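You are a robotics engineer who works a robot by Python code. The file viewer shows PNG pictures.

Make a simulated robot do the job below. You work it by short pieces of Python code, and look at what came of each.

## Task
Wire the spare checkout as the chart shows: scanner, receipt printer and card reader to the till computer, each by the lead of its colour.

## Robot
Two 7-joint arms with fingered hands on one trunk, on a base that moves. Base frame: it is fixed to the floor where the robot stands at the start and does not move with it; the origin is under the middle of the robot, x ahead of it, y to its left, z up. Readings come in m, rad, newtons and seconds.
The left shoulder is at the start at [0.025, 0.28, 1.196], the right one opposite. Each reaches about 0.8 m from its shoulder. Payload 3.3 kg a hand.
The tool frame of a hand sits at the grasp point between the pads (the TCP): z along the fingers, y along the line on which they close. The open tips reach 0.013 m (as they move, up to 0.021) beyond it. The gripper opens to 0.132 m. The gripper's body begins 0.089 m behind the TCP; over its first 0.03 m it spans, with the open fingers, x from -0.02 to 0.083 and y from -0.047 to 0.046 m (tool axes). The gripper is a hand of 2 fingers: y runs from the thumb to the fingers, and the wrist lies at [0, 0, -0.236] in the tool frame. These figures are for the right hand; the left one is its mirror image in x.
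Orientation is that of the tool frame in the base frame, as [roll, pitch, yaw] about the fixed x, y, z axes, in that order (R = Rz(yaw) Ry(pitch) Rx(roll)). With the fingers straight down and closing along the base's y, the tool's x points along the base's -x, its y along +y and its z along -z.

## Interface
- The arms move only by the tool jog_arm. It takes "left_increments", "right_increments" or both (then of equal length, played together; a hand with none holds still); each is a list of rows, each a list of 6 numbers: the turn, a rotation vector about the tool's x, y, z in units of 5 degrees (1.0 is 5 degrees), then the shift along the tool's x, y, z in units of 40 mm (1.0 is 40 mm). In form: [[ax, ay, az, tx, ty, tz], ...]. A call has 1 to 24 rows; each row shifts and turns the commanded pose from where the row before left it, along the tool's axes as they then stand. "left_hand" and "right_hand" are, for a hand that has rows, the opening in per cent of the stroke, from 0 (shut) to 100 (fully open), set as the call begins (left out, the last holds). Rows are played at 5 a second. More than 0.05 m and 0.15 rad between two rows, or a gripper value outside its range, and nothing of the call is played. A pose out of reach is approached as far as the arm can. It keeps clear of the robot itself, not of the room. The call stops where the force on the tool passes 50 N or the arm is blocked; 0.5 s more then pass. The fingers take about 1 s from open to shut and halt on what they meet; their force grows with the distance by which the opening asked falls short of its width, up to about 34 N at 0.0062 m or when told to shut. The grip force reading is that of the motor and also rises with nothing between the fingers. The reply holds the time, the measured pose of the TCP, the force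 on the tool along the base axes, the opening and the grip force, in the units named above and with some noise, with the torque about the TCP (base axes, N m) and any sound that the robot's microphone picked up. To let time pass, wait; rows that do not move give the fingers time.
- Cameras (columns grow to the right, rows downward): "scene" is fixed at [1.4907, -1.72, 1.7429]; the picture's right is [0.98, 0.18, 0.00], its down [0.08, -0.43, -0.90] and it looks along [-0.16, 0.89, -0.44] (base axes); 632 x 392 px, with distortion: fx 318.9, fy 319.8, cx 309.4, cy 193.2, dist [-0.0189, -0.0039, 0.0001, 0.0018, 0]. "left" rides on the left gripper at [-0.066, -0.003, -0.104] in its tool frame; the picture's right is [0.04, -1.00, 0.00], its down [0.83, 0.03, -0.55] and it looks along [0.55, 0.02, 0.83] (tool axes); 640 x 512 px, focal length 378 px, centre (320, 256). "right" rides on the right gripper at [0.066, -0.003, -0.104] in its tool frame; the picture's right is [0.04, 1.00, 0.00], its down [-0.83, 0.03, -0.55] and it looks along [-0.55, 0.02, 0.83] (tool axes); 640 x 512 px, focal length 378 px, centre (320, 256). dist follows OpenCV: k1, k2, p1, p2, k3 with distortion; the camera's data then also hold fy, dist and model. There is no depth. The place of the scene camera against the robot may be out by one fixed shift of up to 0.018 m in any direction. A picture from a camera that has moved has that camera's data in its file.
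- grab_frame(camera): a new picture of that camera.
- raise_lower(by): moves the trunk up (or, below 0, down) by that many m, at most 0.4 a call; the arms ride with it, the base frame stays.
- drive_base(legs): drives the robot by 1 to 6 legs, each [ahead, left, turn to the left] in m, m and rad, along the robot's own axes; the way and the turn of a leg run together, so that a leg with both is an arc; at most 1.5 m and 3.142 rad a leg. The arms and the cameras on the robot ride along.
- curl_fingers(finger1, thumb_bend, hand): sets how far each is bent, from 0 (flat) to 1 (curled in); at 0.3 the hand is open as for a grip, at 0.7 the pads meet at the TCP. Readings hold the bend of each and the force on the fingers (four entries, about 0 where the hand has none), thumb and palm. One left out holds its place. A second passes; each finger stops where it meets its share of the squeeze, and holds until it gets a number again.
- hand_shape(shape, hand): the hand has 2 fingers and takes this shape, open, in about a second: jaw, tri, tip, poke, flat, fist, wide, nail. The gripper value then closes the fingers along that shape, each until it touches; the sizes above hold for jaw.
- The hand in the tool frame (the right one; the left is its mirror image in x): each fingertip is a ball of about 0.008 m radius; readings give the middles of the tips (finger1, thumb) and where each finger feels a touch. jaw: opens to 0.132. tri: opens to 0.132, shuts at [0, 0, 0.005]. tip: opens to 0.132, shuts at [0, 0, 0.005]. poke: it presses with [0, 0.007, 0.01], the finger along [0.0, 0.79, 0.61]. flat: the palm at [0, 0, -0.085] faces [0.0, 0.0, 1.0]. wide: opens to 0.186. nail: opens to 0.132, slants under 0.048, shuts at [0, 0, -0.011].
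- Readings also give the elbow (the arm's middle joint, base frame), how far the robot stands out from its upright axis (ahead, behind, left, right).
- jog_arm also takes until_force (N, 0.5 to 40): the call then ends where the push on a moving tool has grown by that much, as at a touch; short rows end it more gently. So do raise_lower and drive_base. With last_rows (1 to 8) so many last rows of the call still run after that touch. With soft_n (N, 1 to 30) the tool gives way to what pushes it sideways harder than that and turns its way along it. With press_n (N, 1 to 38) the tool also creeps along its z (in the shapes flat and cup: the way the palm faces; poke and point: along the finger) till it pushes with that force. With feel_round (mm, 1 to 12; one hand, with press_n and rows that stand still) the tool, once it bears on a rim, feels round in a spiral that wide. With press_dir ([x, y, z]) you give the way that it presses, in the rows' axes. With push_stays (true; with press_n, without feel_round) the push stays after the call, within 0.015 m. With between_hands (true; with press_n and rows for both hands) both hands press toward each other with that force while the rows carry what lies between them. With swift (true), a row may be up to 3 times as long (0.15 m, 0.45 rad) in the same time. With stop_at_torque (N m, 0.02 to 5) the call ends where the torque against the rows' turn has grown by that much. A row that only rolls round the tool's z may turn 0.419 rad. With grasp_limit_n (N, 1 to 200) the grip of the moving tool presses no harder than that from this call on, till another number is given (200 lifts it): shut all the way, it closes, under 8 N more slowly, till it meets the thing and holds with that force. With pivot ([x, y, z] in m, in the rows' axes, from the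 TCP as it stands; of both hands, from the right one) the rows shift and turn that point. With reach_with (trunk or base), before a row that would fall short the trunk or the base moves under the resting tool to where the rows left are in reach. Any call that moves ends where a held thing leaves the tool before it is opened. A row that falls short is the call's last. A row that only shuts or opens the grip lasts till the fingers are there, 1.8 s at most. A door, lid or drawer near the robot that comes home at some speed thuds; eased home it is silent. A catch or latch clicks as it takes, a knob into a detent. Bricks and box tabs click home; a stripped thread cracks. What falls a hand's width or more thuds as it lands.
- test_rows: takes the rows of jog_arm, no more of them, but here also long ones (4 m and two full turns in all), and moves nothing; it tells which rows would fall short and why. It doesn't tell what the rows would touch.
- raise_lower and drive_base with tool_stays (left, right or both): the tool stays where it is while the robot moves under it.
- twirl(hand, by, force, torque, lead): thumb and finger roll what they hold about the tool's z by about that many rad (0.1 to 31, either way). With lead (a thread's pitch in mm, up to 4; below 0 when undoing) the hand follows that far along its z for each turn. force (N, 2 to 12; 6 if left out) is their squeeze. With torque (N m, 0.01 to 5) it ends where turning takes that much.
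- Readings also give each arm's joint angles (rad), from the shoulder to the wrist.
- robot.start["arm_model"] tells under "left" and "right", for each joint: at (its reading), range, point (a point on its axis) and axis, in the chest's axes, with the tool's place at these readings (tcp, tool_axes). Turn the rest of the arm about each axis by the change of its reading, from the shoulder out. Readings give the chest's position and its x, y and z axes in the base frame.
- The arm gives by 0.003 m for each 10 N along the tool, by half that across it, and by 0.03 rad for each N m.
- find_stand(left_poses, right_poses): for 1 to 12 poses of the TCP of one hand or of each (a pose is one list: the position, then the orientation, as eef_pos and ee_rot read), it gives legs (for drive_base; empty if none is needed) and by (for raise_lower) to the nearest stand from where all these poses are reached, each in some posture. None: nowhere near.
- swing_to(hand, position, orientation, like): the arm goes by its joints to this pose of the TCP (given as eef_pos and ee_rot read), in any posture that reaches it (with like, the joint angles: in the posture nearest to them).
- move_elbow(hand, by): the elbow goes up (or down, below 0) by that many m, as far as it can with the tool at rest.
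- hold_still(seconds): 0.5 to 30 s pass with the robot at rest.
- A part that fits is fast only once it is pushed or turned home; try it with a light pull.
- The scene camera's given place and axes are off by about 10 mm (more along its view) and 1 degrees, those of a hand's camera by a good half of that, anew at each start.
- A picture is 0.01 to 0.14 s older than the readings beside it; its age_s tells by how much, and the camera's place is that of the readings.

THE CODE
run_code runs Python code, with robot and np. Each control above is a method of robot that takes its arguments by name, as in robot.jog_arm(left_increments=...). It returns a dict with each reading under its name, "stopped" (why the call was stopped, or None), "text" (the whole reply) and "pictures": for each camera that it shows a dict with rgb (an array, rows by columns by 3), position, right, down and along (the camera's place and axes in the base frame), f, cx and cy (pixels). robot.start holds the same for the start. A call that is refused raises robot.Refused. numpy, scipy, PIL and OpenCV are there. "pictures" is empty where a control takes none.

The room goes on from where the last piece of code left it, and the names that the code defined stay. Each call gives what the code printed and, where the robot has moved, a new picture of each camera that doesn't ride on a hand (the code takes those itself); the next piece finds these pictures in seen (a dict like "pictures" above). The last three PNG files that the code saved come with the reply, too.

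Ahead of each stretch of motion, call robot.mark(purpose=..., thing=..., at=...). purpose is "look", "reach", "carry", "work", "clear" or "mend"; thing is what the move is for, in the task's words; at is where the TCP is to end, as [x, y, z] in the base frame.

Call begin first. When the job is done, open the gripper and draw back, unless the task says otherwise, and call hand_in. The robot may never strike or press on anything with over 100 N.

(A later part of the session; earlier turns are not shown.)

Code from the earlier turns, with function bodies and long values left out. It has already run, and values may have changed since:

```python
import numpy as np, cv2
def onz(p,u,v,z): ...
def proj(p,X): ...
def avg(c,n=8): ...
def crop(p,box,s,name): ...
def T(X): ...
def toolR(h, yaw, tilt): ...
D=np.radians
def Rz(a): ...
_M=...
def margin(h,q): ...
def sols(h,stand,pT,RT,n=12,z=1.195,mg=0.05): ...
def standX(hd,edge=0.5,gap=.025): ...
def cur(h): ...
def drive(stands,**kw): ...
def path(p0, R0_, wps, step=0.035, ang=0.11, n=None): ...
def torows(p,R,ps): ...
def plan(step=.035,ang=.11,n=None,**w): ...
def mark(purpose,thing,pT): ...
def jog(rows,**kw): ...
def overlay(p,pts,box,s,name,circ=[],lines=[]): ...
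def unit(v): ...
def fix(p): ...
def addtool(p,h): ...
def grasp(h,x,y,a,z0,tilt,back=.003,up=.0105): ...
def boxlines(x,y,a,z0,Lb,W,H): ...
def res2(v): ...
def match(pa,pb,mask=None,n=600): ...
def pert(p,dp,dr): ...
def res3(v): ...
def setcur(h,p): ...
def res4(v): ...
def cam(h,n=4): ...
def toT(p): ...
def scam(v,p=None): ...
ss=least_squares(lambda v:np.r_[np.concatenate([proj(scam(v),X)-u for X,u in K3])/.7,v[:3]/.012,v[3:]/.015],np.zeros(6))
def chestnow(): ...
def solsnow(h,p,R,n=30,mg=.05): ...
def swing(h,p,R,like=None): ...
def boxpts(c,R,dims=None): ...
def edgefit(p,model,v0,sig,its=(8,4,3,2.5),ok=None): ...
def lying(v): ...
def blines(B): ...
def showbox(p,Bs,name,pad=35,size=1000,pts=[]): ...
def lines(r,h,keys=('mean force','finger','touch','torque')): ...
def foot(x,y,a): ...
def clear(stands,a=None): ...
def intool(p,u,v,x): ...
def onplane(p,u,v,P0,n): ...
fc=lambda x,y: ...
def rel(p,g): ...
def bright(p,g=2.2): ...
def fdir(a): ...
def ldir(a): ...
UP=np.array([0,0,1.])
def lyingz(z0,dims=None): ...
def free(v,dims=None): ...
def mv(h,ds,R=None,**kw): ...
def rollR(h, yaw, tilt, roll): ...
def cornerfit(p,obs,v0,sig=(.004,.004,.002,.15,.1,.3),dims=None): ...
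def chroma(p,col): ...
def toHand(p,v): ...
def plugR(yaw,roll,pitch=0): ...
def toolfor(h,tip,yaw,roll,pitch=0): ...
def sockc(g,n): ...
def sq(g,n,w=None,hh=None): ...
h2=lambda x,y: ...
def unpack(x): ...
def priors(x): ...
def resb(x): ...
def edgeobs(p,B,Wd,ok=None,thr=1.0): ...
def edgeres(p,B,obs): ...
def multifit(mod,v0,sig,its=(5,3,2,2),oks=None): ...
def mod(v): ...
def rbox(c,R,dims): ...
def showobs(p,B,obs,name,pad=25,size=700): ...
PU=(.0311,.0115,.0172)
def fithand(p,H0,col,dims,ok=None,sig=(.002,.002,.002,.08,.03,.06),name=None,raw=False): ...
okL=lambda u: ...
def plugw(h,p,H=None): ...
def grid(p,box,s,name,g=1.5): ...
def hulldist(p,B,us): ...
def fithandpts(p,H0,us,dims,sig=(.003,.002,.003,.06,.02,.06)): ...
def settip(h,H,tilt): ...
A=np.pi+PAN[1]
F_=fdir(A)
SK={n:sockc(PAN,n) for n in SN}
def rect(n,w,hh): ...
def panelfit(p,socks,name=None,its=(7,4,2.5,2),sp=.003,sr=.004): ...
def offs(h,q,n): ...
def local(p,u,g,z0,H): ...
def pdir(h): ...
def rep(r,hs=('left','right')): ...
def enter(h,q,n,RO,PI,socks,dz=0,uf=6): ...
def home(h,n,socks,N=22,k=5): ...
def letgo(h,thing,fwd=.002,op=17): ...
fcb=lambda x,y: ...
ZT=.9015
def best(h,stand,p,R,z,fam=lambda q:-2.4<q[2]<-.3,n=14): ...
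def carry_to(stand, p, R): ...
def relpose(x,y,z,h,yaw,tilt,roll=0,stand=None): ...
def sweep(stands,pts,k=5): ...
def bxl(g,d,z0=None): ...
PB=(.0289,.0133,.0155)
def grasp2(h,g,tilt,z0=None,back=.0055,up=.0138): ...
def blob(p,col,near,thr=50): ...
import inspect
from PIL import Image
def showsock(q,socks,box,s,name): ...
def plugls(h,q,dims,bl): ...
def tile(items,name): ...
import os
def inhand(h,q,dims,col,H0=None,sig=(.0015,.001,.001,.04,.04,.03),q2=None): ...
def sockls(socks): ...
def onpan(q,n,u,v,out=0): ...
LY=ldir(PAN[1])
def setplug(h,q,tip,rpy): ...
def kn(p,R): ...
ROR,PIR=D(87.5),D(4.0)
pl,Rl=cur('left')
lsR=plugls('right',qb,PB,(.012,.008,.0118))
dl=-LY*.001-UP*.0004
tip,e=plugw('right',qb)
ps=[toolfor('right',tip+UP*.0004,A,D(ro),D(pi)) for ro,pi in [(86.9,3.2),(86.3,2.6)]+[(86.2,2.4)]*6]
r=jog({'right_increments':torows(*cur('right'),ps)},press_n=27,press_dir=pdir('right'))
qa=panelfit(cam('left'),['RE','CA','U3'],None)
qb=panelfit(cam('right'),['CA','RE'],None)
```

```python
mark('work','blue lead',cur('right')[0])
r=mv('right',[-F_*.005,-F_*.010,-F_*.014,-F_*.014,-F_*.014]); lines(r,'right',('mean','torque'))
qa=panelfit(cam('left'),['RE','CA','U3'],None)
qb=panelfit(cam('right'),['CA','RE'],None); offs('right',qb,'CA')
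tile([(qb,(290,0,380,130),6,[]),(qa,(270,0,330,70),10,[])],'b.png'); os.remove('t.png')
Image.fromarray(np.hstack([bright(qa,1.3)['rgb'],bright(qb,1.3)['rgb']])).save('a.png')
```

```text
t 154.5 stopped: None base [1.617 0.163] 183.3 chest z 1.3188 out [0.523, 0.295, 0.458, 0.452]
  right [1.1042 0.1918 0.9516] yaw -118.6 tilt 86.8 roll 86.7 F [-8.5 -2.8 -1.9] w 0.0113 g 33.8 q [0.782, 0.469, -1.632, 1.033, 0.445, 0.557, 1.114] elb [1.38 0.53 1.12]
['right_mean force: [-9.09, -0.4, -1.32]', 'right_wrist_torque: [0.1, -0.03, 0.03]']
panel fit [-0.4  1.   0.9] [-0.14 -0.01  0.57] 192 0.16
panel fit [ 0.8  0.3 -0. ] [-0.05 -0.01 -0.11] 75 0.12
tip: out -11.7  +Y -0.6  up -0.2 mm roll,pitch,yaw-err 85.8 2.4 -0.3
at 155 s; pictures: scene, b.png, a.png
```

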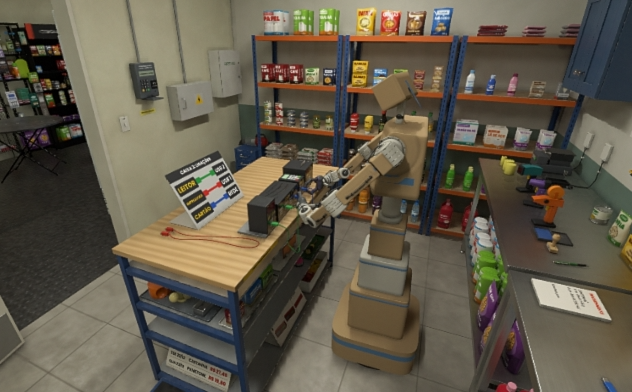

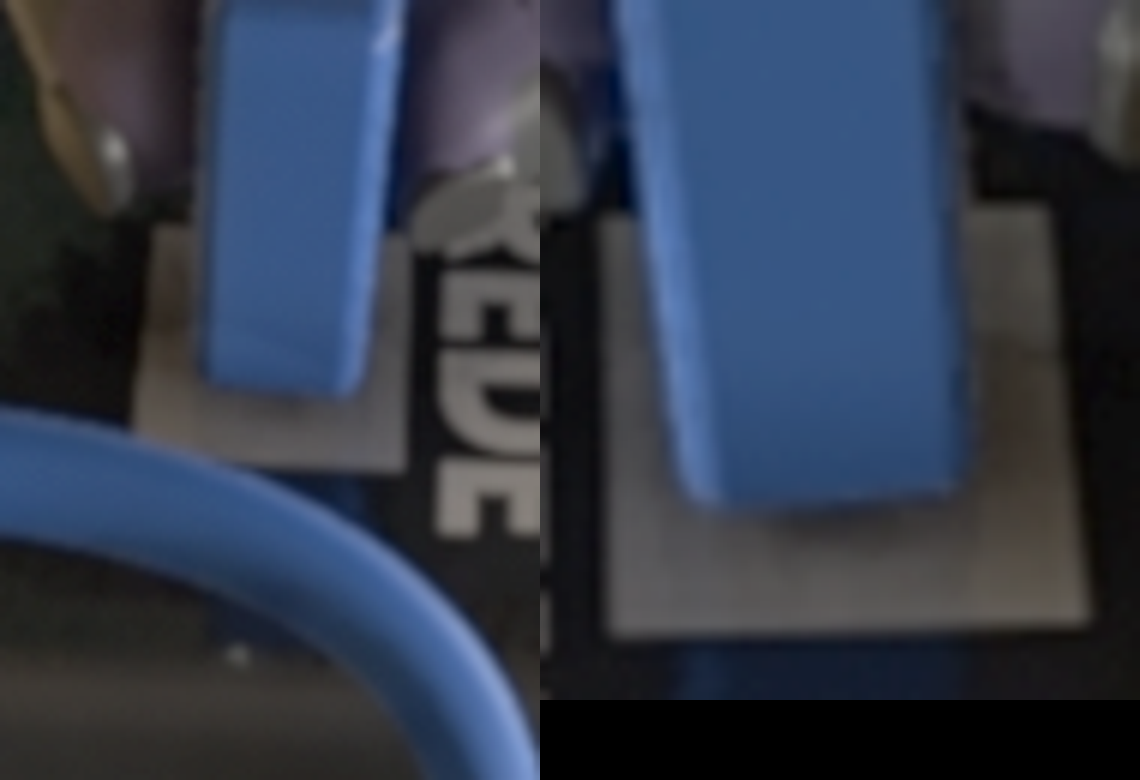

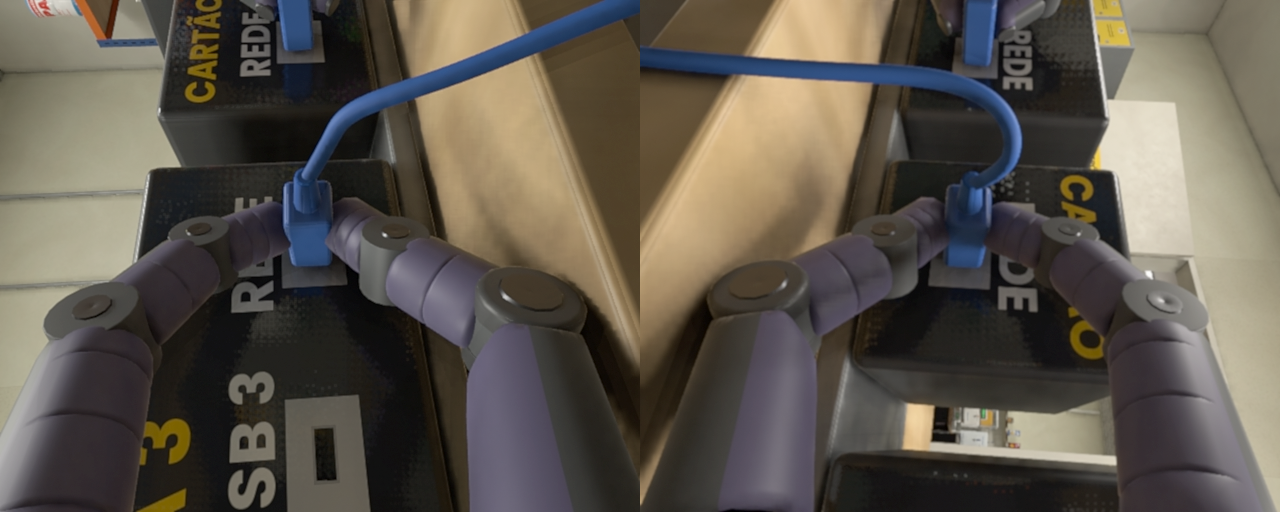

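```python
S=avg('scene',6); crop(S,(140,170,360,290),6,'a.png')
```

```text
at 155 s; pictures: a.png
```

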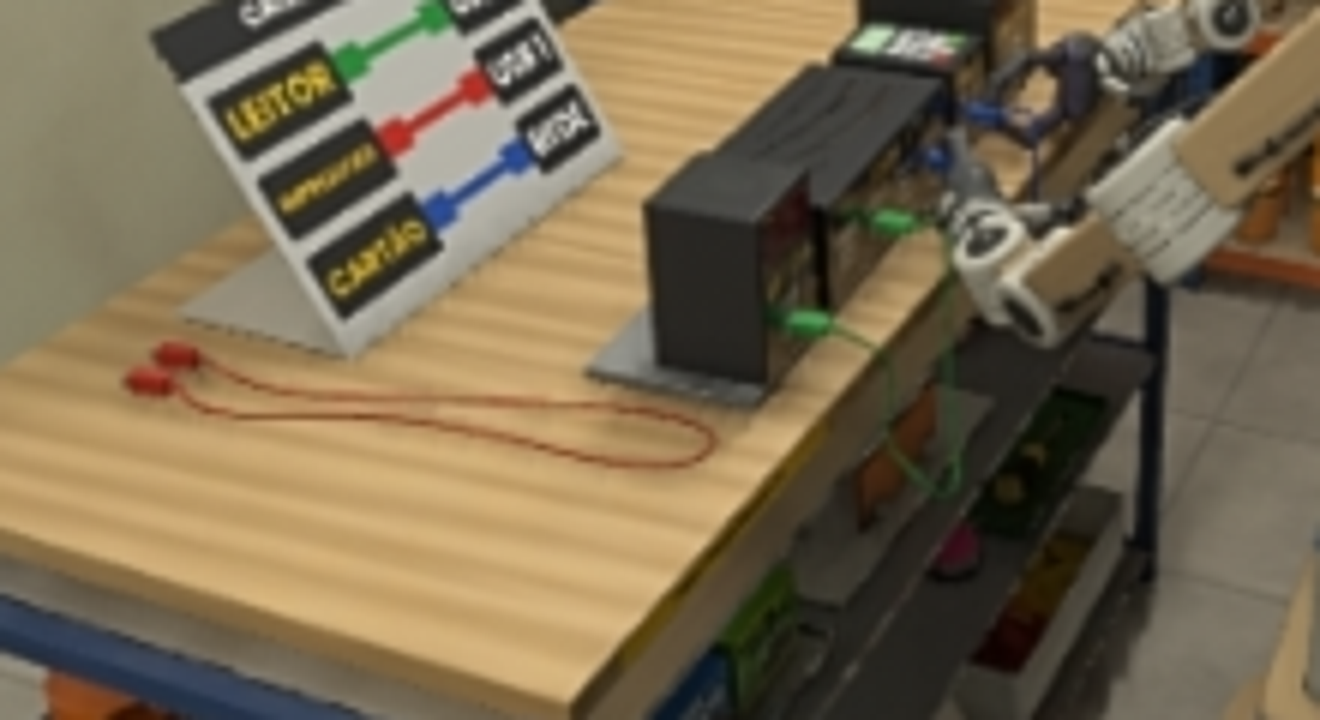

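```python
sc=scam(ss.x,S)
def sp(u,v,z=ZT+.002): 
    X=onz(sc,140+u/6-.5,170+v/6-.5,z); return X
pts=[(198,360),(230,378),(280,393),(380,397),(500,400),(600,406),(670,412),(706,428),(712,445),(690,460),(630,464),(560,450),(480,428),(400,417),(300,416),(225,415),(195,407),(175,387)]
P=np.array([sp(*q) for q in pts]); 
if P[0,1]<-.52: P=np.array([T(x) for x in P]); 
print(P[:,:2].round(3).tolist(),np.linalg.norm(np.diff(P,axis=0),axis=1).sum())
print([T(sp(*q,z=ZT+.0086)).round(3) for q in [(175,354),(150,381)]],[T(sp(*q,z=ZT)).round(3) for q in [(183,318),(350,358),(588,375),(752,402)]])
gB=np.array([.660,-.466,D(193)])
for tilt in (35,40):
  pB,RB=grasp2('left',gB,tilt)
  for hd in (105,115,125,135):
    for Y in (-.28,-.36,-.44):
        st=(1.167+standX(D(hd),gap=.03),Y,D(hd))
        print(tilt,hd,Y,round(st[0],3),best('left',st,pB,RB,1.32,n=8))
```

```text
[[0.645, -0.413], [0.689, -0.424], [0.741, -0.426], [0.819, -0.4], [0.909, -0.367], [0.987, -0.344], [1.043, -0.33], [1.08, -0.338], [1.096, -0.356], [1.09, -0.38], [1.051, -0.401], [0.992, -0.406], [0.918, -0.405], [0.851, -0.417], [0.778, -0.446], [0.723, -0.467], [0.693, -0.467], [0.657, -0.451]] 0.9526869798997938
[array([ 0.698, -0.294,  0.91 ]), array([ 0.716, -0.33 ,  0.91 ])] [array([ 0.641, -0.247,  0.902]), array([ 0.811, -0.211,  0.902]), array([ 0.993, -0.121,  0.902]), array([ 1.129, -0.078,  0.902])]
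35 105 -0.28 1.495 (array([ 2.08,  2.2 , -2.21,  1.2 , -0.7 , -0.5 ,  0.4 ]), array([ 1.01, -0.51,  1.23]), np.float64(0.36))
35 105 -0.36 1.495 None
35 105 -0.44 1.495 (array([ 1.47,  1.57, -2.22,  1.27, -0.68, -0.39,  1.3 ]), array([ 0.93, -0.54,  1.3 ]), np.float64(0.34))
35 115 -0.28 1.519 None
35 115 -0.36 1.519 (array([ 1.22,  1.41, -1.95,  1.04, -0.63, -0.26,  1.11]), array([ 0.97, -0.52,  1.28]), np.float64(0.62))
35 115 -0.44 1.519 (array([ 1.05,  1.22, -1.53,  0.88, -0.8 , -0.39,  1.01]), array([ 0.97, -0.55,  1.26]), np.float64(0.67))
35 125 -0.28 1.535 (array([ 1.06,  1.18, -1.62,  0.65, -0.64, -0.13,  0.77]), array([ 1.01, -0.47,  1.25]), np.float64(0.61))
35 125 -0.36 1.535 (array([ 0.71,  0.95, -0.43,  0.59, -0.62, -0.72,  0.03]), array([ 1.02, -0.52,  1.2 ]), np.float64(0.55))
35 125 -0.44 1.535 (array([ 1.  ,  0.73, -0.56,  0.25, -0.44, -0.73, -0.15]), array([ 1.03, -0.52,  1.22]), np.float64(0.22))
35 135 -0.28 1.543 None
35 135 -0.36 1.543 None
35 135 -0.44 1.543 None
40 105 -0.28 1.495 (array([ 2.16,  2.31, -2.2 ,  1.29, -0.58, -0.62,  0.26]), array([ 1.03, -0.52,  1.21]), np.float64(0.26))
40 105 -0.36 1.495 None
40 105 -0.44 1.495 (array([ 1.54,  1.56, -2.35,  1.33, -0.64, -0.52,  1.35]), array([ 0.93, -0.54,  1.3 ]), np.float64(0.22))
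40 115 -0.28 1.519 None
40 115 -0.36 1.519 (array([ 1.26,  1.42, -2.06,  1.13, -0.56, -0.39,  1.18]), array([ 0.97, -0.52,  1.29]), np.float64(0.51))
40 115 -0.44 1.519 (array([ 1.05,  1.24, -1.61,  0.99, -0.73, -0.5 ,  1.1 ]), array([ 0.97, -0.55,  1.26]), np.float64(0.73))
40 125 -0.28 1.535 (array([ 1.07,  1.24, -1.74,  0.82, -0.53, -0.26,  0.89]), array([ 1.01, -0.49,  1.26]), np.float64(0.79))
40 125 -0.36 1.535 (array([ 0.58,  0.99, -0.45,  0.76, -0.55, -0.75,  0.14]), array([ 1.03, -0.54,  1.19]), np.float64(0.73))
40 125 -0.44 1.535 (array([ 0.85,  0.8 , -0.64,  0.54, -0.46, -0.79,  0.08]), array([ 1.03, -0.55,  1.2 ]), np.float64(0.5))
40 135 -0.28 1.543 None
40 135 -0.36 1.543 None
40 135 -0.44 1.543 None
at 155 s; pictures: none, as the robot has not moved
```

```python
print([sp(*q,z=ZT+.0086).round(3) for q in [(175,354),(150,381)]],[sp(*q,z=ZT).round(3) for q in [(183,318),(350,358),(588,375),(752,402)]])
S1=(1.528,-.38,D(118))
pre=(np.array([.755,-.475,1.04]),toolR('left',D(190),D(37)))
pL,RL=carry_to(S1,*pre); print(pL)
pR,RR_=relpose(.42,-.42,1.13,'right',-55,35); print(pR)
def rel(h,fwd):
    p,R=cur(h); bz=-R[:,2]*np.array([1,1,0])
    return [(p+d,R) for d in [F_*fwd,F_*fwd+UP*.002,F_*fwd+UP*.003,F_*fwd+UP*.003+bz*.012,UP*.0035+bz*.03,bz*.05-F_*.02+UP*.02]]
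l0=rel('left',0); r0=rel('right',.004)
wl=[(np.array([1.225,-.08,1.06]),rollR('left',D(195),D(35),D(-50))),(np.array([1.25,-.30,1.09]),rollR('left',D(225),D(37),D(-15))),(pL,RL)]
wr=[(np.array([1.20,.34,1.06]),rollR('right',D(172),D(33),D(52))),(pR,RR_)]
pl=path(*l0[-1],wl,.045,.135,18); pr=path(*r0[-1],wr,.045,.135,18)
print(len(path(*l0[-1],wl,.045,.135)),len(path(*r0[-1],wr,.045,.135)))
rows={'left_increments':torows(*cur('left'),l0+pl),'right_increments':torows(*cur('right'),r0+pr)}
print(np.linalg.norm(np.array(rows['left_increments'])[:,:3],axis=1).max()*D(5),np.linalg.norm(np.array(rows['left_increments'])[:,3:],axis=1).max()*.04)
print(robot.test_rows(**rows)['text'])
clear([S1]); sweep([S1],[pL,pR],8)
```

```text
[array([ 0.63 , -0.421,  0.91 ]), array([ 0.641, -0.46 ,  0.91 ])] [array([ 0.583, -0.364,  0.902]), array([ 0.756, -0.36 ,  0.902]), array([ 0.952, -0.307,  0.902]), array([ 1.094, -0.29 ,  0.902])]
[ 1.3806 -0.5794  1.04  ]
[1.174  0.5577 1.13  ]
19 14
0.1360208483644864 0.04534028278816192
left hand would fall short: row 21 (row 21: joint 3, 5 at its end (1 is at the shoulder); short by 0.03 m and 0.052 rad; another posture of the arm reaches the last pose; with reach_with the robot looks for a place from which the rows are in reach)
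left fingertips at the last pose, as now bent (base frame): [[1.236, -0.827, 1.032], [1.256, -0.837, 1.032]]
right fingertips at the last pose, as now bent (base frame): [[1.249, 0.324, 1.124], [1.269, 0.335, 1.124]]
[-0.2   0.55 -1.14] {'table': 0.022, 'counter': 0.127}
   [ 1.3  -0.61  1.04] [1.26 0.55 1.13]
   [ 1.22 -0.62  1.04] [1.34 0.53 1.13]
   [ 1.14 -0.63  1.04] [1.42 0.49 1.13]
   [ 1.05 -0.62  1.04] [1.49 0.45 1.13]
   [ 0.97 -0.6   1.04] [1.56 0.4  1.13]
   [ 0.89 -0.57  1.04] [1.62 0.33 1.13]
   [ 0.82 -0.53  1.04] [1.66 0.26 1.13]
   [ 0.75 -0.48  1.04] [1.7  0.19 1.13]
at 155 s; pictures: scene
```

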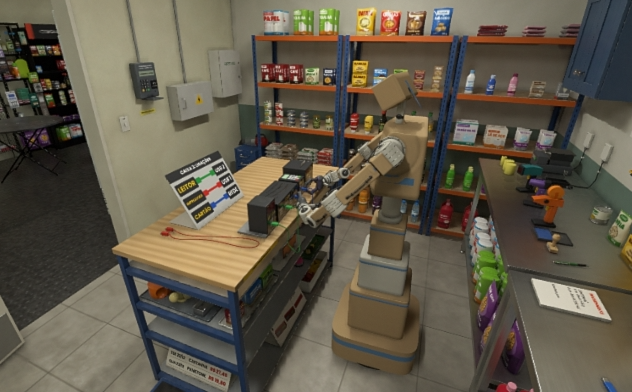

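```python
V={
'a':[(np.array([1.20,-.06,1.07]),rollR('left',D(195),D(35),D(-50))),(np.array([1.13,-.33,1.11]),rollR('left',D(220),D(37),D(-10))),(np.array([1.24,-.52,1.07]),rollR('left',D(240),D(37),0)),(pL,RL)],
'b':[(np.array([1.21,-.06,1.06]),rollR('left',D(190),D(35),D(-50))),(np.array([1.2,-.36,1.06]),rollR('left',D(210),D(37),D(-5))),(np.array([1.28,-.54,1.04]),rollR('left',D(235),D(37),0)),(pL,RL)],
}
for k,w in V.items():
    n=len(path(*l0[-1],w,.048,.145)); pl=path(*l0[-1],w,.045,.135,18)
    t=robot.test_rows(left_increments=torows(*cur('left'),l0+pl)); print(k,n,t['text'].split('\n')[0])
for q,e in solsnow('left',pL,RL): print(q.round(2),e.round(2),round(margin('left',q),2))
print(_M['left'][5].round(2).tolist())
pB,RB=grasp2('left',np.array([.645,-.463,D(193)]),37)
for q,e in sols('left',S1,pB,RB,14,1.32): print('g',q.round(2),e.round(2),round(margin('left',q),2))
```

```text
a 19 every row is in reach
b 18 every row is in reach
[ 2.29  1.72 -2.25  1.73 -1.4  -0.71  1.21] [ 1.63 -0.42  1.29] 0.06
[ 1.61  1.68 -1.69  1.74 -1.3  -0.64  1.26] [ 1.63 -0.42  1.32] 0.16
[ 1.39  1.67 -1.5   1.75 -1.28 -0.63  1.27] [ 1.63 -0.42  1.32] 0.19
[ 0.89  1.69 -1.06  1.76 -1.22 -0.59  1.3 ] [ 1.62 -0.42  1.34] 0.25
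[ 0.02  0.81  0.32  1.73  1.36 -1.81 -1.92] [ 1.59 -0.34  1.12] 0.1
[ 0.2   0.45  0.98  1.84 -0.5  -1.71 -0.86] [ 1.55 -0.28  1.07] 0.3
[ 0.25  0.44  1.04  1.83 -0.69 -1.72 -0.75] [ 1.54 -0.27  1.08] 0.29
[-1.06  1.44  1.06  1.73 -1.36 -0.68  1.23] [ 1.63 -0.42  1.3 ] 0.09
[ 0.42  0.44  1.19  1.75 -1.26 -1.79 -0.43] [ 1.51 -0.28  1.09] 0.21
[ 1.14  0.21  1.26  1.73  1.39 -0.7   2.78] [ 1.36 -0.23  1.21] 0.08
[ 1.58  0.19  1.7   1.8   0.93 -0.44  2.52] [ 1.33 -0.23  1.32] 0.48
[ 2.12  0.41  2.18  1.85  0.29 -0.27  2.16] [ 1.39 -0.28  1.44] 0.38
[ 2.49  0.71  2.47  1.86 -0.22 -0.26  1.87] [ 1.47 -0.34  1.47] 0.09
[[-1.15, 2.97], [-0.4, 2.57], [-2.57, 2.57], [0.03, 2.51], [-1.47, 1.47], [-2.01, 2.01], [-3.0, 3.0]]
g [ 0.45  0.61  0.66  0.86  0.29 -0.99 -1.37] [ 1.05 -0.47  1.12] 0.83
g [ 0.29  0.86  0.31  0.85 -0.36 -0.97 -0.41] [ 1.03 -0.53  1.15] 0.81
g [ 0.43  1.08 -0.27  0.75 -0.65 -0.71  0.2 ] [ 1.01 -0.53  1.2 ] 0.71
g [ 1.06  1.19 -1.62  0.73 -0.68 -0.28  0.92] [ 0.99 -0.51  1.25] 0.7
g [ 0.83  0.5   1.17  0.73  0.7  -0.61 -2.29] [ 1.04 -0.4   1.17] 0.69
g [ 0.92  1.19 -1.34  0.72 -0.7  -0.35  0.79] [ 0.99 -0.51  1.24] 0.69
g [ 1.22  1.17 -1.95  0.75 -0.64 -0.19  1.08] [ 0.98 -0.5   1.26] 0.62
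g [ 1.42  1.11 -2.44  0.8  -0.53 -0.06  1.35] [ 0.98 -0.48  1.28] 0.13
g [ 1.11  0.53  1.72  0.74  0.66 -0.23 -2.9 ] [ 1.02 -0.38  1.21] 0.1
g [1.46 0.69 2.52 0.87 0.22 0.09 2.51] [ 1.   -0.4   1.27] 0.05
g [1.46 0.69 2.52 0.87 0.22 0.09 2.51] [ 1.   -0.4   1.27] 0.05
g [1.46 0.69 2.52 0.87 0.22 0.08 2.51] [ 1.   -0.4   1.27] 0.05
g [ 1.29  0.58  2.12  0.81  0.49 -0.03  2.95] [ 1.01 -0.38  1.24] 0.05
at 155 s; pictures: scene
```

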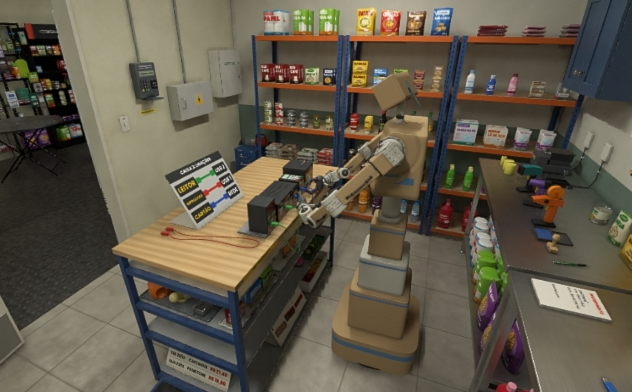

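```python
pl=path(*l0[-1],V['b'],.045,.135,18)
rows={'left_increments':torows(*cur('left'),l0+pl),'right_increments':torows(*cur('right'),r0+pr)}
print(np.linalg.norm(np.array(rows['left_increments'])[:,:3],axis=1).max()*D(5),np.linalg.norm(np.array(rows['left_increments'])[:,3:],axis=1).max()*.04)
mark('clear','blue lead',pL)
r=jog(rows,left_hand=18,right_hand=18)
S=avg('scene',4); crop(S,(140,150,400,290),5,'a.png')
Rb=cam('right'); crop(bright(Rb,1.3),(0,0,640,512),1.5,'b.png')
```

```text
0.14021684736143034 0.046738949120477075
t 160.8 stopped: None base [1.618 0.163] 183.3 chest z 1.3177 out [0.455, 0.295, 0.746, 0.513]
  left [ 1.3799 -0.5781  1.0328] yaw -104.6 tilt 36.9 roll 0.7 F [-0.8 -0.8 -0.5] w 0.0235 g 0.1 q [1.571, 1.677, -1.677, 1.737, -1.258, -0.634, 1.251] elb [ 1.63 -0.41  1.32]
  right [1.1756 0.5567 1.1272] yaw 128.7 tilt 34.6 roll 0.3 F [ 0.7 -0.3 -1.1] w 0.0242 g 0.1 q [2.281, 0.66, -2.29, 2.103, -1.468, -0.131, 2.243] elb [1.37 0.59 1.46]
at 161 s; pictures: scene, a.png, b.png
```

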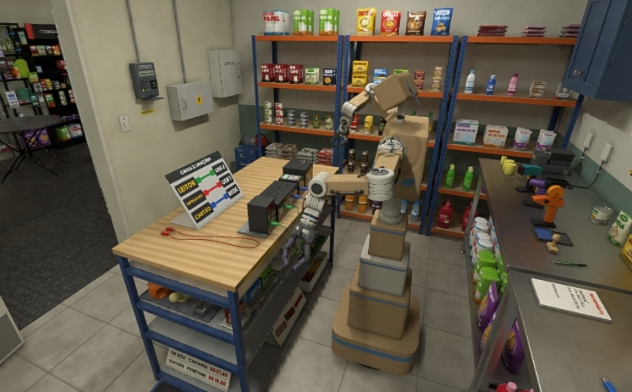

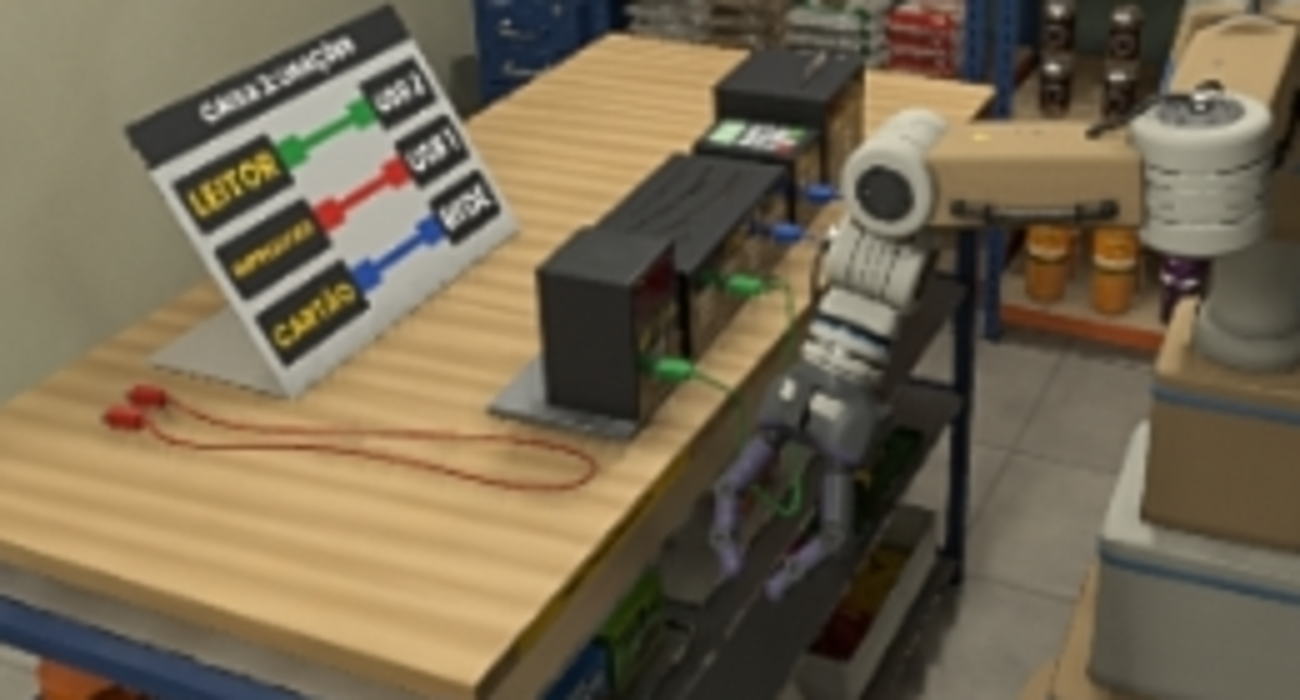

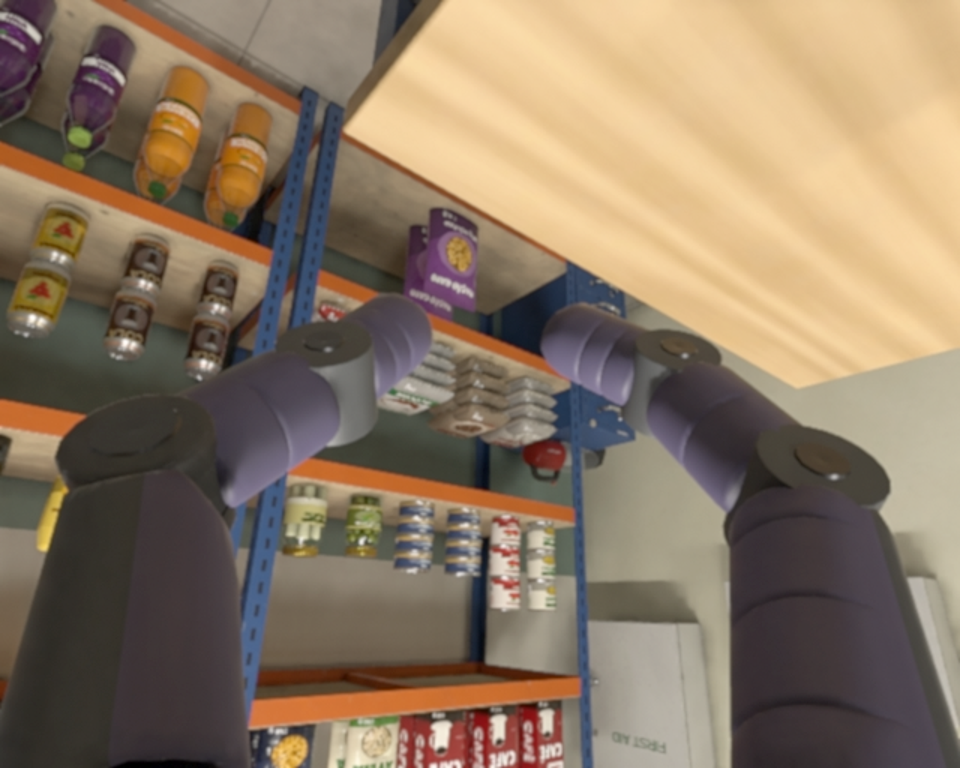

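```python
mark('reach','red lead',pre[0])
r=drive([S1])
La=cam('left'); crop(bright(La,1.2),(0,0,640,512),2,'a.png')
```

```text
t 164.8 stopped: None base [ 1.531 -0.376] 118.4 chest z 1.3177 out [0.455, 0.309, 0.745, 0.515]
  left [ 0.7642 -0.4745  1.033 ] yaw -169.5 tilt 36.8 roll 0.5 F [-0.7 -0.2  0.7] w 0.0235 g 0.1 q [1.571, 1.676, -1.676, 1.737, -1.262, -0.635, 1.255] elb [ 1.02 -0.63  1.31]
  right [1.7055 0.1894 1.1275] yaw 63.8 tilt 34.5 roll 0.5 F [-0.3  1.1  0.5] w 0.0242 g 0.0 q [2.279, 0.663, -2.292, 2.101, -1.468, -0.133, 2.241] elb [1.81 0.03 1.46]
at 165 s; pictures: scene, a.png
```

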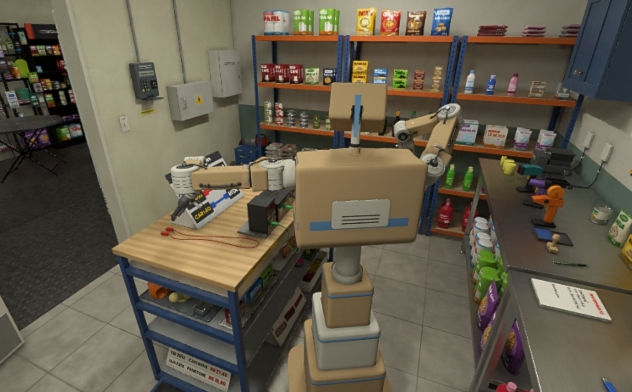

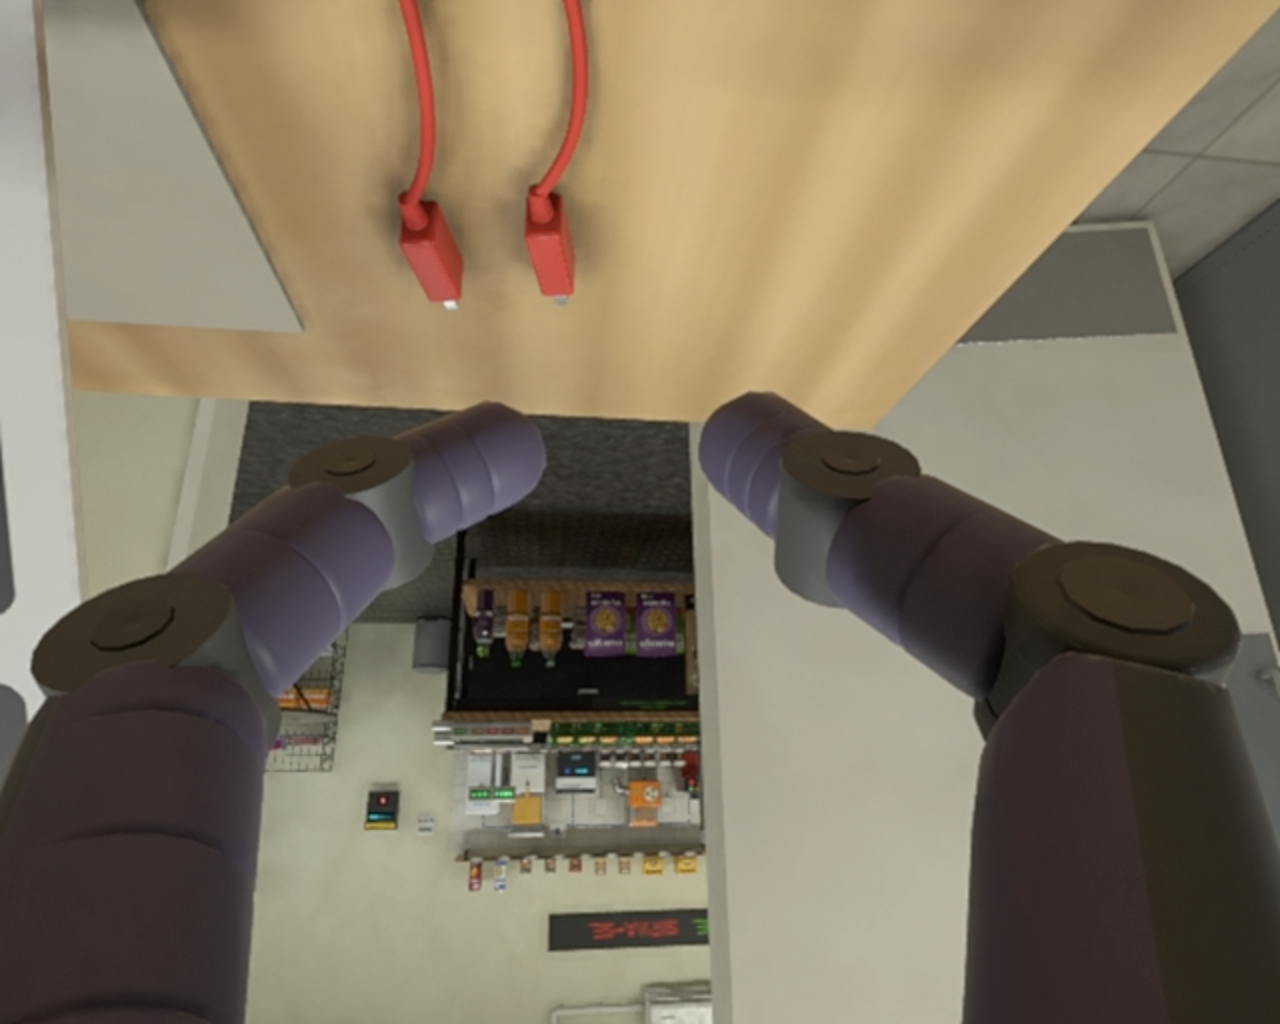

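```python
def fitplug(p,uv,yaw,dims=PU,col='r'):
    c=onz(p,uv[0],uv[1],ZT+.0086); pc=chroma(p,col)
    v,O,s=multifit(lambda v:[(pc,bxl(v,dims))],[c[0],c[1],yaw],[.006,.006,.2],its=(6,4,2.5,2))
    print(v[:2].round(4),np.degrees(v[2]).round(1),len(s.fun),np.median(np.abs(s.fun)).round(2)); return v
gA=fitplug(La,(216,125),D(195)); gB=fitplug(La,(275,123),D(193))
ls=[]
for g in (gA,gB): ls+=blines(boxpts(np.array([g[0],g[1],ZT+PU[2]/2]),Rz(g[2]),PU))
overlay(La,[],(180,70,320,170),8,'a.png',lines=ls)
print('chart base corner',onz(La,151,165,ZT+.002),onz(La,72,0,ZT+.002))
for u,v in [(20,0),(34,160),(41,280)]: print([onplane(La,u,v,np.array([0,Y,0]),np.array([0,1.,0])).round(3) for Y in (-.365,)])
```

```text
[ 0.6518 -0.4275] 191.9 59 0.13
[ 0.6605 -0.4663] 191.5 57 0.13
chart base corner [ 0.5871 -0.3692  0.9035] [ 0.7263 -0.3692  0.9035]
[array([ 0.747, -0.365,  0.932])]
[array([ 0.716, -0.365,  0.984])]
[array([ 0.69 , -0.365,  1.029])]
at 165 s; pictures: a.png
```

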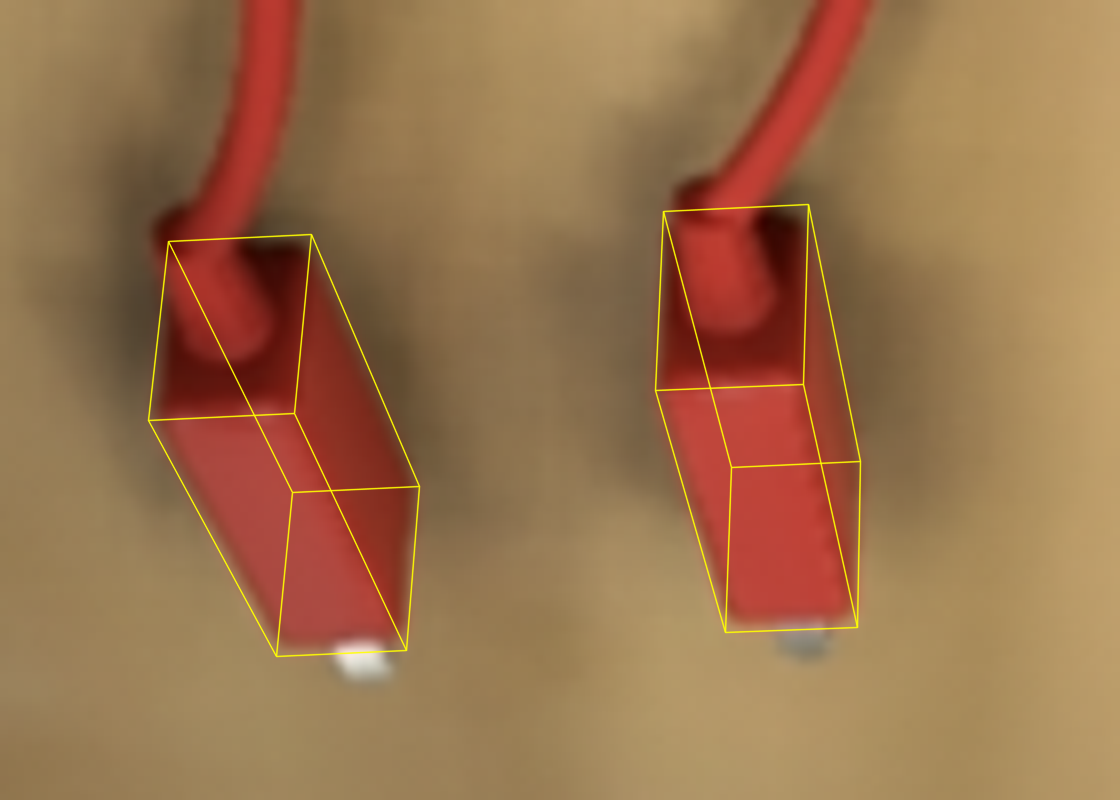

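```python
TL=36
pB,RB=grasp2('left',gB,TL); print(pB)
rows=plan(step=.025,ang=.08,left=[(pB-RB[:,2]*.05,RB)])
print(robot.test_rows(**plan(step=.025,ang=.08,left=[(pB-RB[:,2]*.05,RB),(pB,RB)]))['text'].split('\n')[0])
mark('reach','red lead',pB)
r=jog(rows,left_hand=16)
cmdL=(pB-RB[:,2]*.05,RB); print('follow err',(cur('left')[0]-cmdL[0]).round(4))
La2=cam('left')
u=proj(La2,np.array([gB[0],gB[1],ZT+.0086])); gB2=fitplug(La2,u,gB[2])
# joint fit of both pictures, with the height free
pc1,pc2=chroma(La,'r'),chroma(La2,'r')
v,O,s=multifit(lambda v:[(pc1,bxl(v,PU,v[3])),(pc2,bxl(v,PU,v[3]))],[*gB2,ZT],[.004,.004,.1,.003],its=(4,2.5,2)); print(v.round(4),np.degrees(v[2]).round(1))
ls=blines(boxpts(np.array([gB2[0],gB2[1],ZT+PU[2]/2]),Rz(gB2[2]),PU))
overlay(La2,[],(160,60,440,300),4,'a.png',lines=ls)
```

```text
[ 0.6659 -0.4652  0.9153]
every row is in reach
t 166.2 stopped: None base [ 1.531 -0.376] 118.4 chest z 1.3195 out [0.455, 0.309, 0.8, 0.513]
  left [ 0.6915 -0.4594  0.9547] yaw -168.6 tilt 36.2 roll -0.0 F [ 0.2 -0.5  0.3] w 0.0214 g 0.1 q [1.361, 1.403, -1.822, 1.203, -0.824, -0.431, 1.056] elb [ 0.99 -0.56  1.3 ]
follow err [-0.0032 -0.0001 -0.0011]
[ 0.6633 -0.4647] 190.6 80 0.32
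[ 0.6542 -0.4662  3.3535  0.8966] 192.1
at 166 s; pictures: scene, a.png
```

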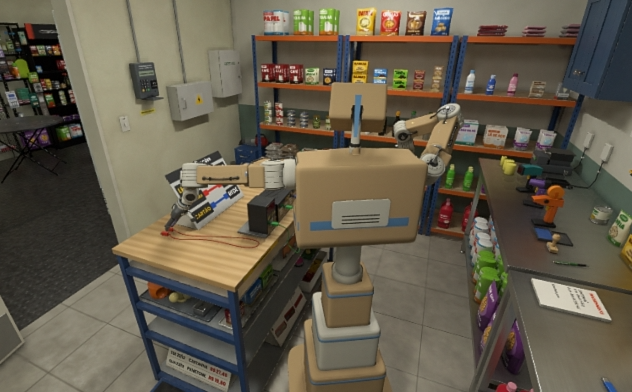

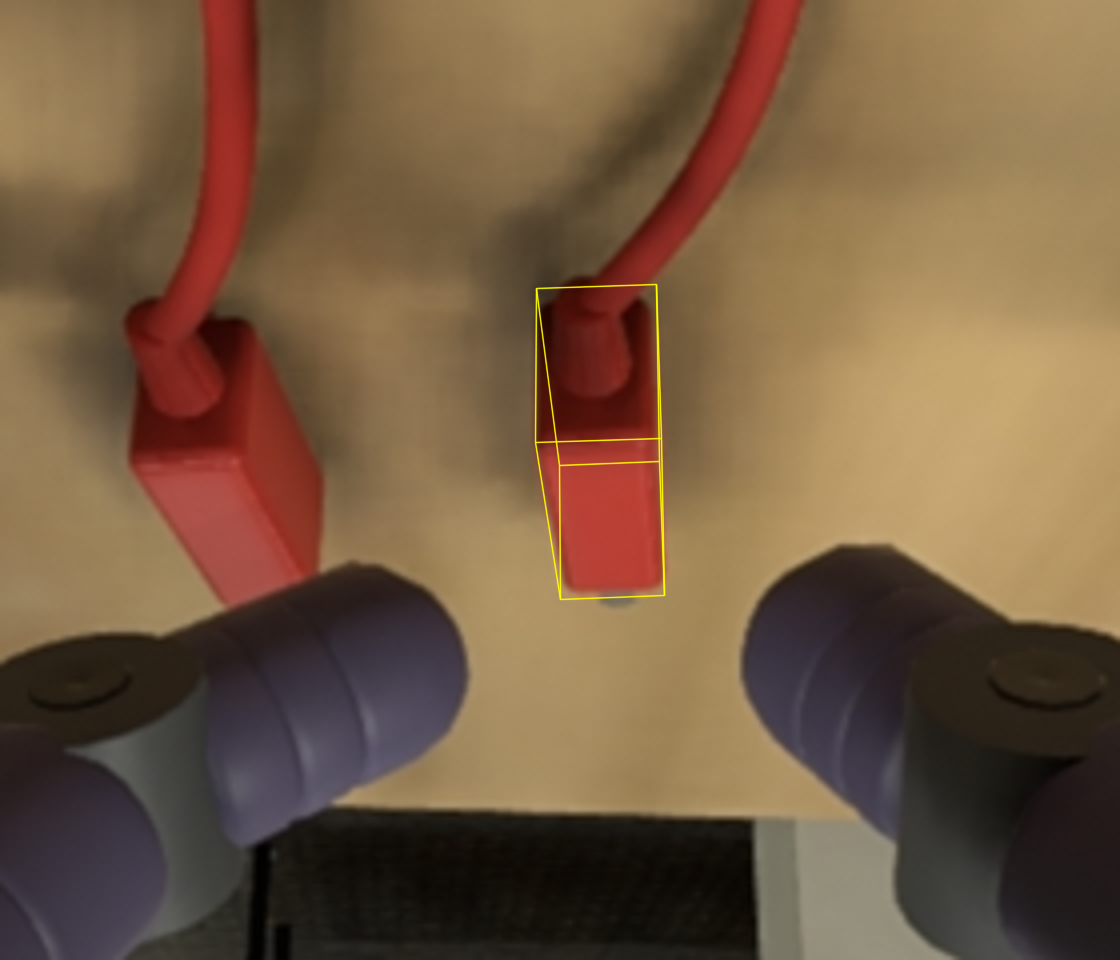

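```python
okA=lambda u:u[1]<196
def mod(v):
    d=(v[7],v[8],v[9]); return [(pc1,bxl(v[:3],d,v[3])),(pc2,bxl(v[:3],d,v[3])),(pc1,bxl(v[4:7],d,v[3])),(pc2,bxl(v[4:7],d,v[3]))]
v0=[.654,-.466,D(192),.897,gA[0]-.006,gA[1],gA[2],*PU]
for sg in (.00005,.002):
    v,O,s=multifit(mod,v0,[.01,.004,.1,.01,.01,.004,.1,sg,sg,sg],its=(4,2.5,2),oks=[None,None,None,okA]); print(v.round(4),np.median(np.abs(s.fun)).round(2))
v1,O,s=multifit(lambda v:[(pc2,bxl(v,PU,v[3]))],[.654,-.466,D(192),.897],[.02,.004,.1,.02],its=(4,2.5,2)); print('pic2 scale only',v1.round(4))
v2,O,s=multifit(lambda v:[(pc1,bxl(v,PU,v[3]))],[.654,-.466,D(192),.897],[.02,.004,.1,.02],its=(4,2.5,2)); print('pic1 scale only',v2.round(4))
ls=blines(boxpts(np.array([v1[0],v1[1],v1[3]+PU[2]/2]),Rz(v1[2]),PU))
overlay(La2,[],(260,110,360,230),8,'a.png',lines=ls)
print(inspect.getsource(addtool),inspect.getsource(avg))
```

```text
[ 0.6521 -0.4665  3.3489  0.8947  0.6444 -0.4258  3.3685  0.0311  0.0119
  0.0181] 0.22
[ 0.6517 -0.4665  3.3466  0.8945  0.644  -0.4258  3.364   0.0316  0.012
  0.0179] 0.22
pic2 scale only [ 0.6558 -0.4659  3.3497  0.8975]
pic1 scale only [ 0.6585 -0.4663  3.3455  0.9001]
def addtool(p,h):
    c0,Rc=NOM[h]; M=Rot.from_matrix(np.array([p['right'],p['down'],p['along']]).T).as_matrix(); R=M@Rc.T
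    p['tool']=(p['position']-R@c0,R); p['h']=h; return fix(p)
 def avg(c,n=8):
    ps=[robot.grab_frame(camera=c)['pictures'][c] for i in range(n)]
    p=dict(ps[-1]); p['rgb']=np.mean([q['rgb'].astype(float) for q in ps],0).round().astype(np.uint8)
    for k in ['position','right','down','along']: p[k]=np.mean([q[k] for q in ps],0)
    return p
at 166 s; pictures: a.png
```

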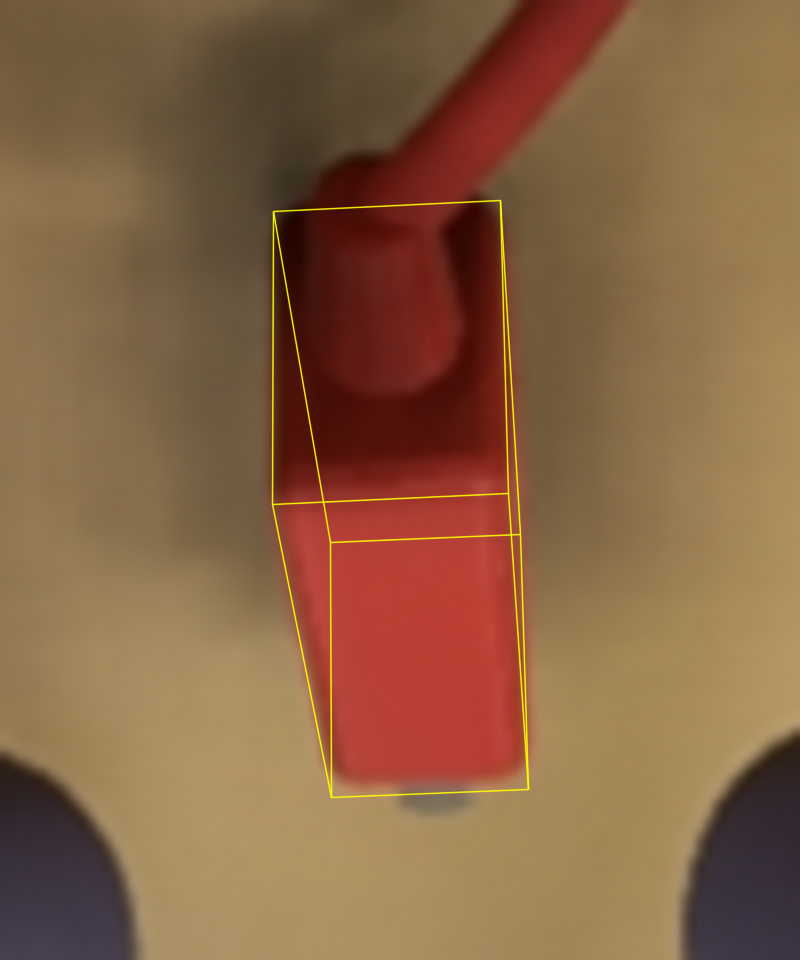

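```python
gB=np.array([.6562,-.4660,D(191.8)])
pB,RB=grasp2('left',gB,TL,z0=.9005)
setcur('left',La2); p0=cur('left')[0]
r=jog({'left_increments':torows(*cur('left'),[(p0+(pB-p0)*t,RB) for t in (.35,.7,.92,1)])}); lines(r,'left',('touch',))
print('err',(cur('left')[0]-pB).round(4))
La3=cam('left'); pc3=chroma(La3,'r')
v3,O,s=multifit(lambda v:[(pc3,bxl(v,PU,v[3]))],[*gB,.8985],[.02,.004,.1,.02],its=(6,4,2.5,2)); print('pic3 scale only',v3.round(4),np.median(np.abs(s.fun)))
v4,O,s=multifit(lambda v:[(pc3,bxl(v,PU,v[3])),(pc2,bxl(v,PU,v[3])),(pc1,bxl(v,PU,v[3]))],v3,[.02,.004,.1,.02],its=(6,4,2.5,2)); print('all',v4.round(4),np.median(np.abs(s.fun)))
t,R=La3['tool']
for v in (v3,v4): print('in hand',(R.T@(np.array([v[0],v[1],v[3]+PU[2]/2])-t)).round(4))
ls=blines(boxpts(np.array([v3[0],v3[1],v3[3]+PU[2]/2]),Rz(v3[2]),PU))
overlay(La3,[],(160,100,440,320),4,'a.png',lines=ls)
```

```text
t 167.4 stopped: None base [ 1.531 -0.376] 118.4 chest z 1.3177 out [0.455, 0.309, 0.829, 0.514]
  left [ 0.662  -0.4666  0.9185] yaw -168.3 tilt 36.0 roll 0.1 F [ 0.5 -1.1  1.4] w 0.0208 g 0.1 q [1.218, 1.241, -1.855, 0.864, -0.668, -0.241, 1.016] elb [ 0.99 -0.52  1.27]
['left_touch: [[-0.0045, 0.0355, -0.0029], -]']
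err [ 0.0004 -0.0017  0.0042]
pic3 scale only [ 0.6583 -0.4646  3.3474  0.9011] 0.10725960731268158
all [ 0.6607 -0.4642  3.3395  0.9019] 0.3371717850122373
in hand [-0.0022  0.0008  0.0094]
in hand [-0.0036  0.0006  0.0073]
at 167 s; pictures: scene, a.png
```

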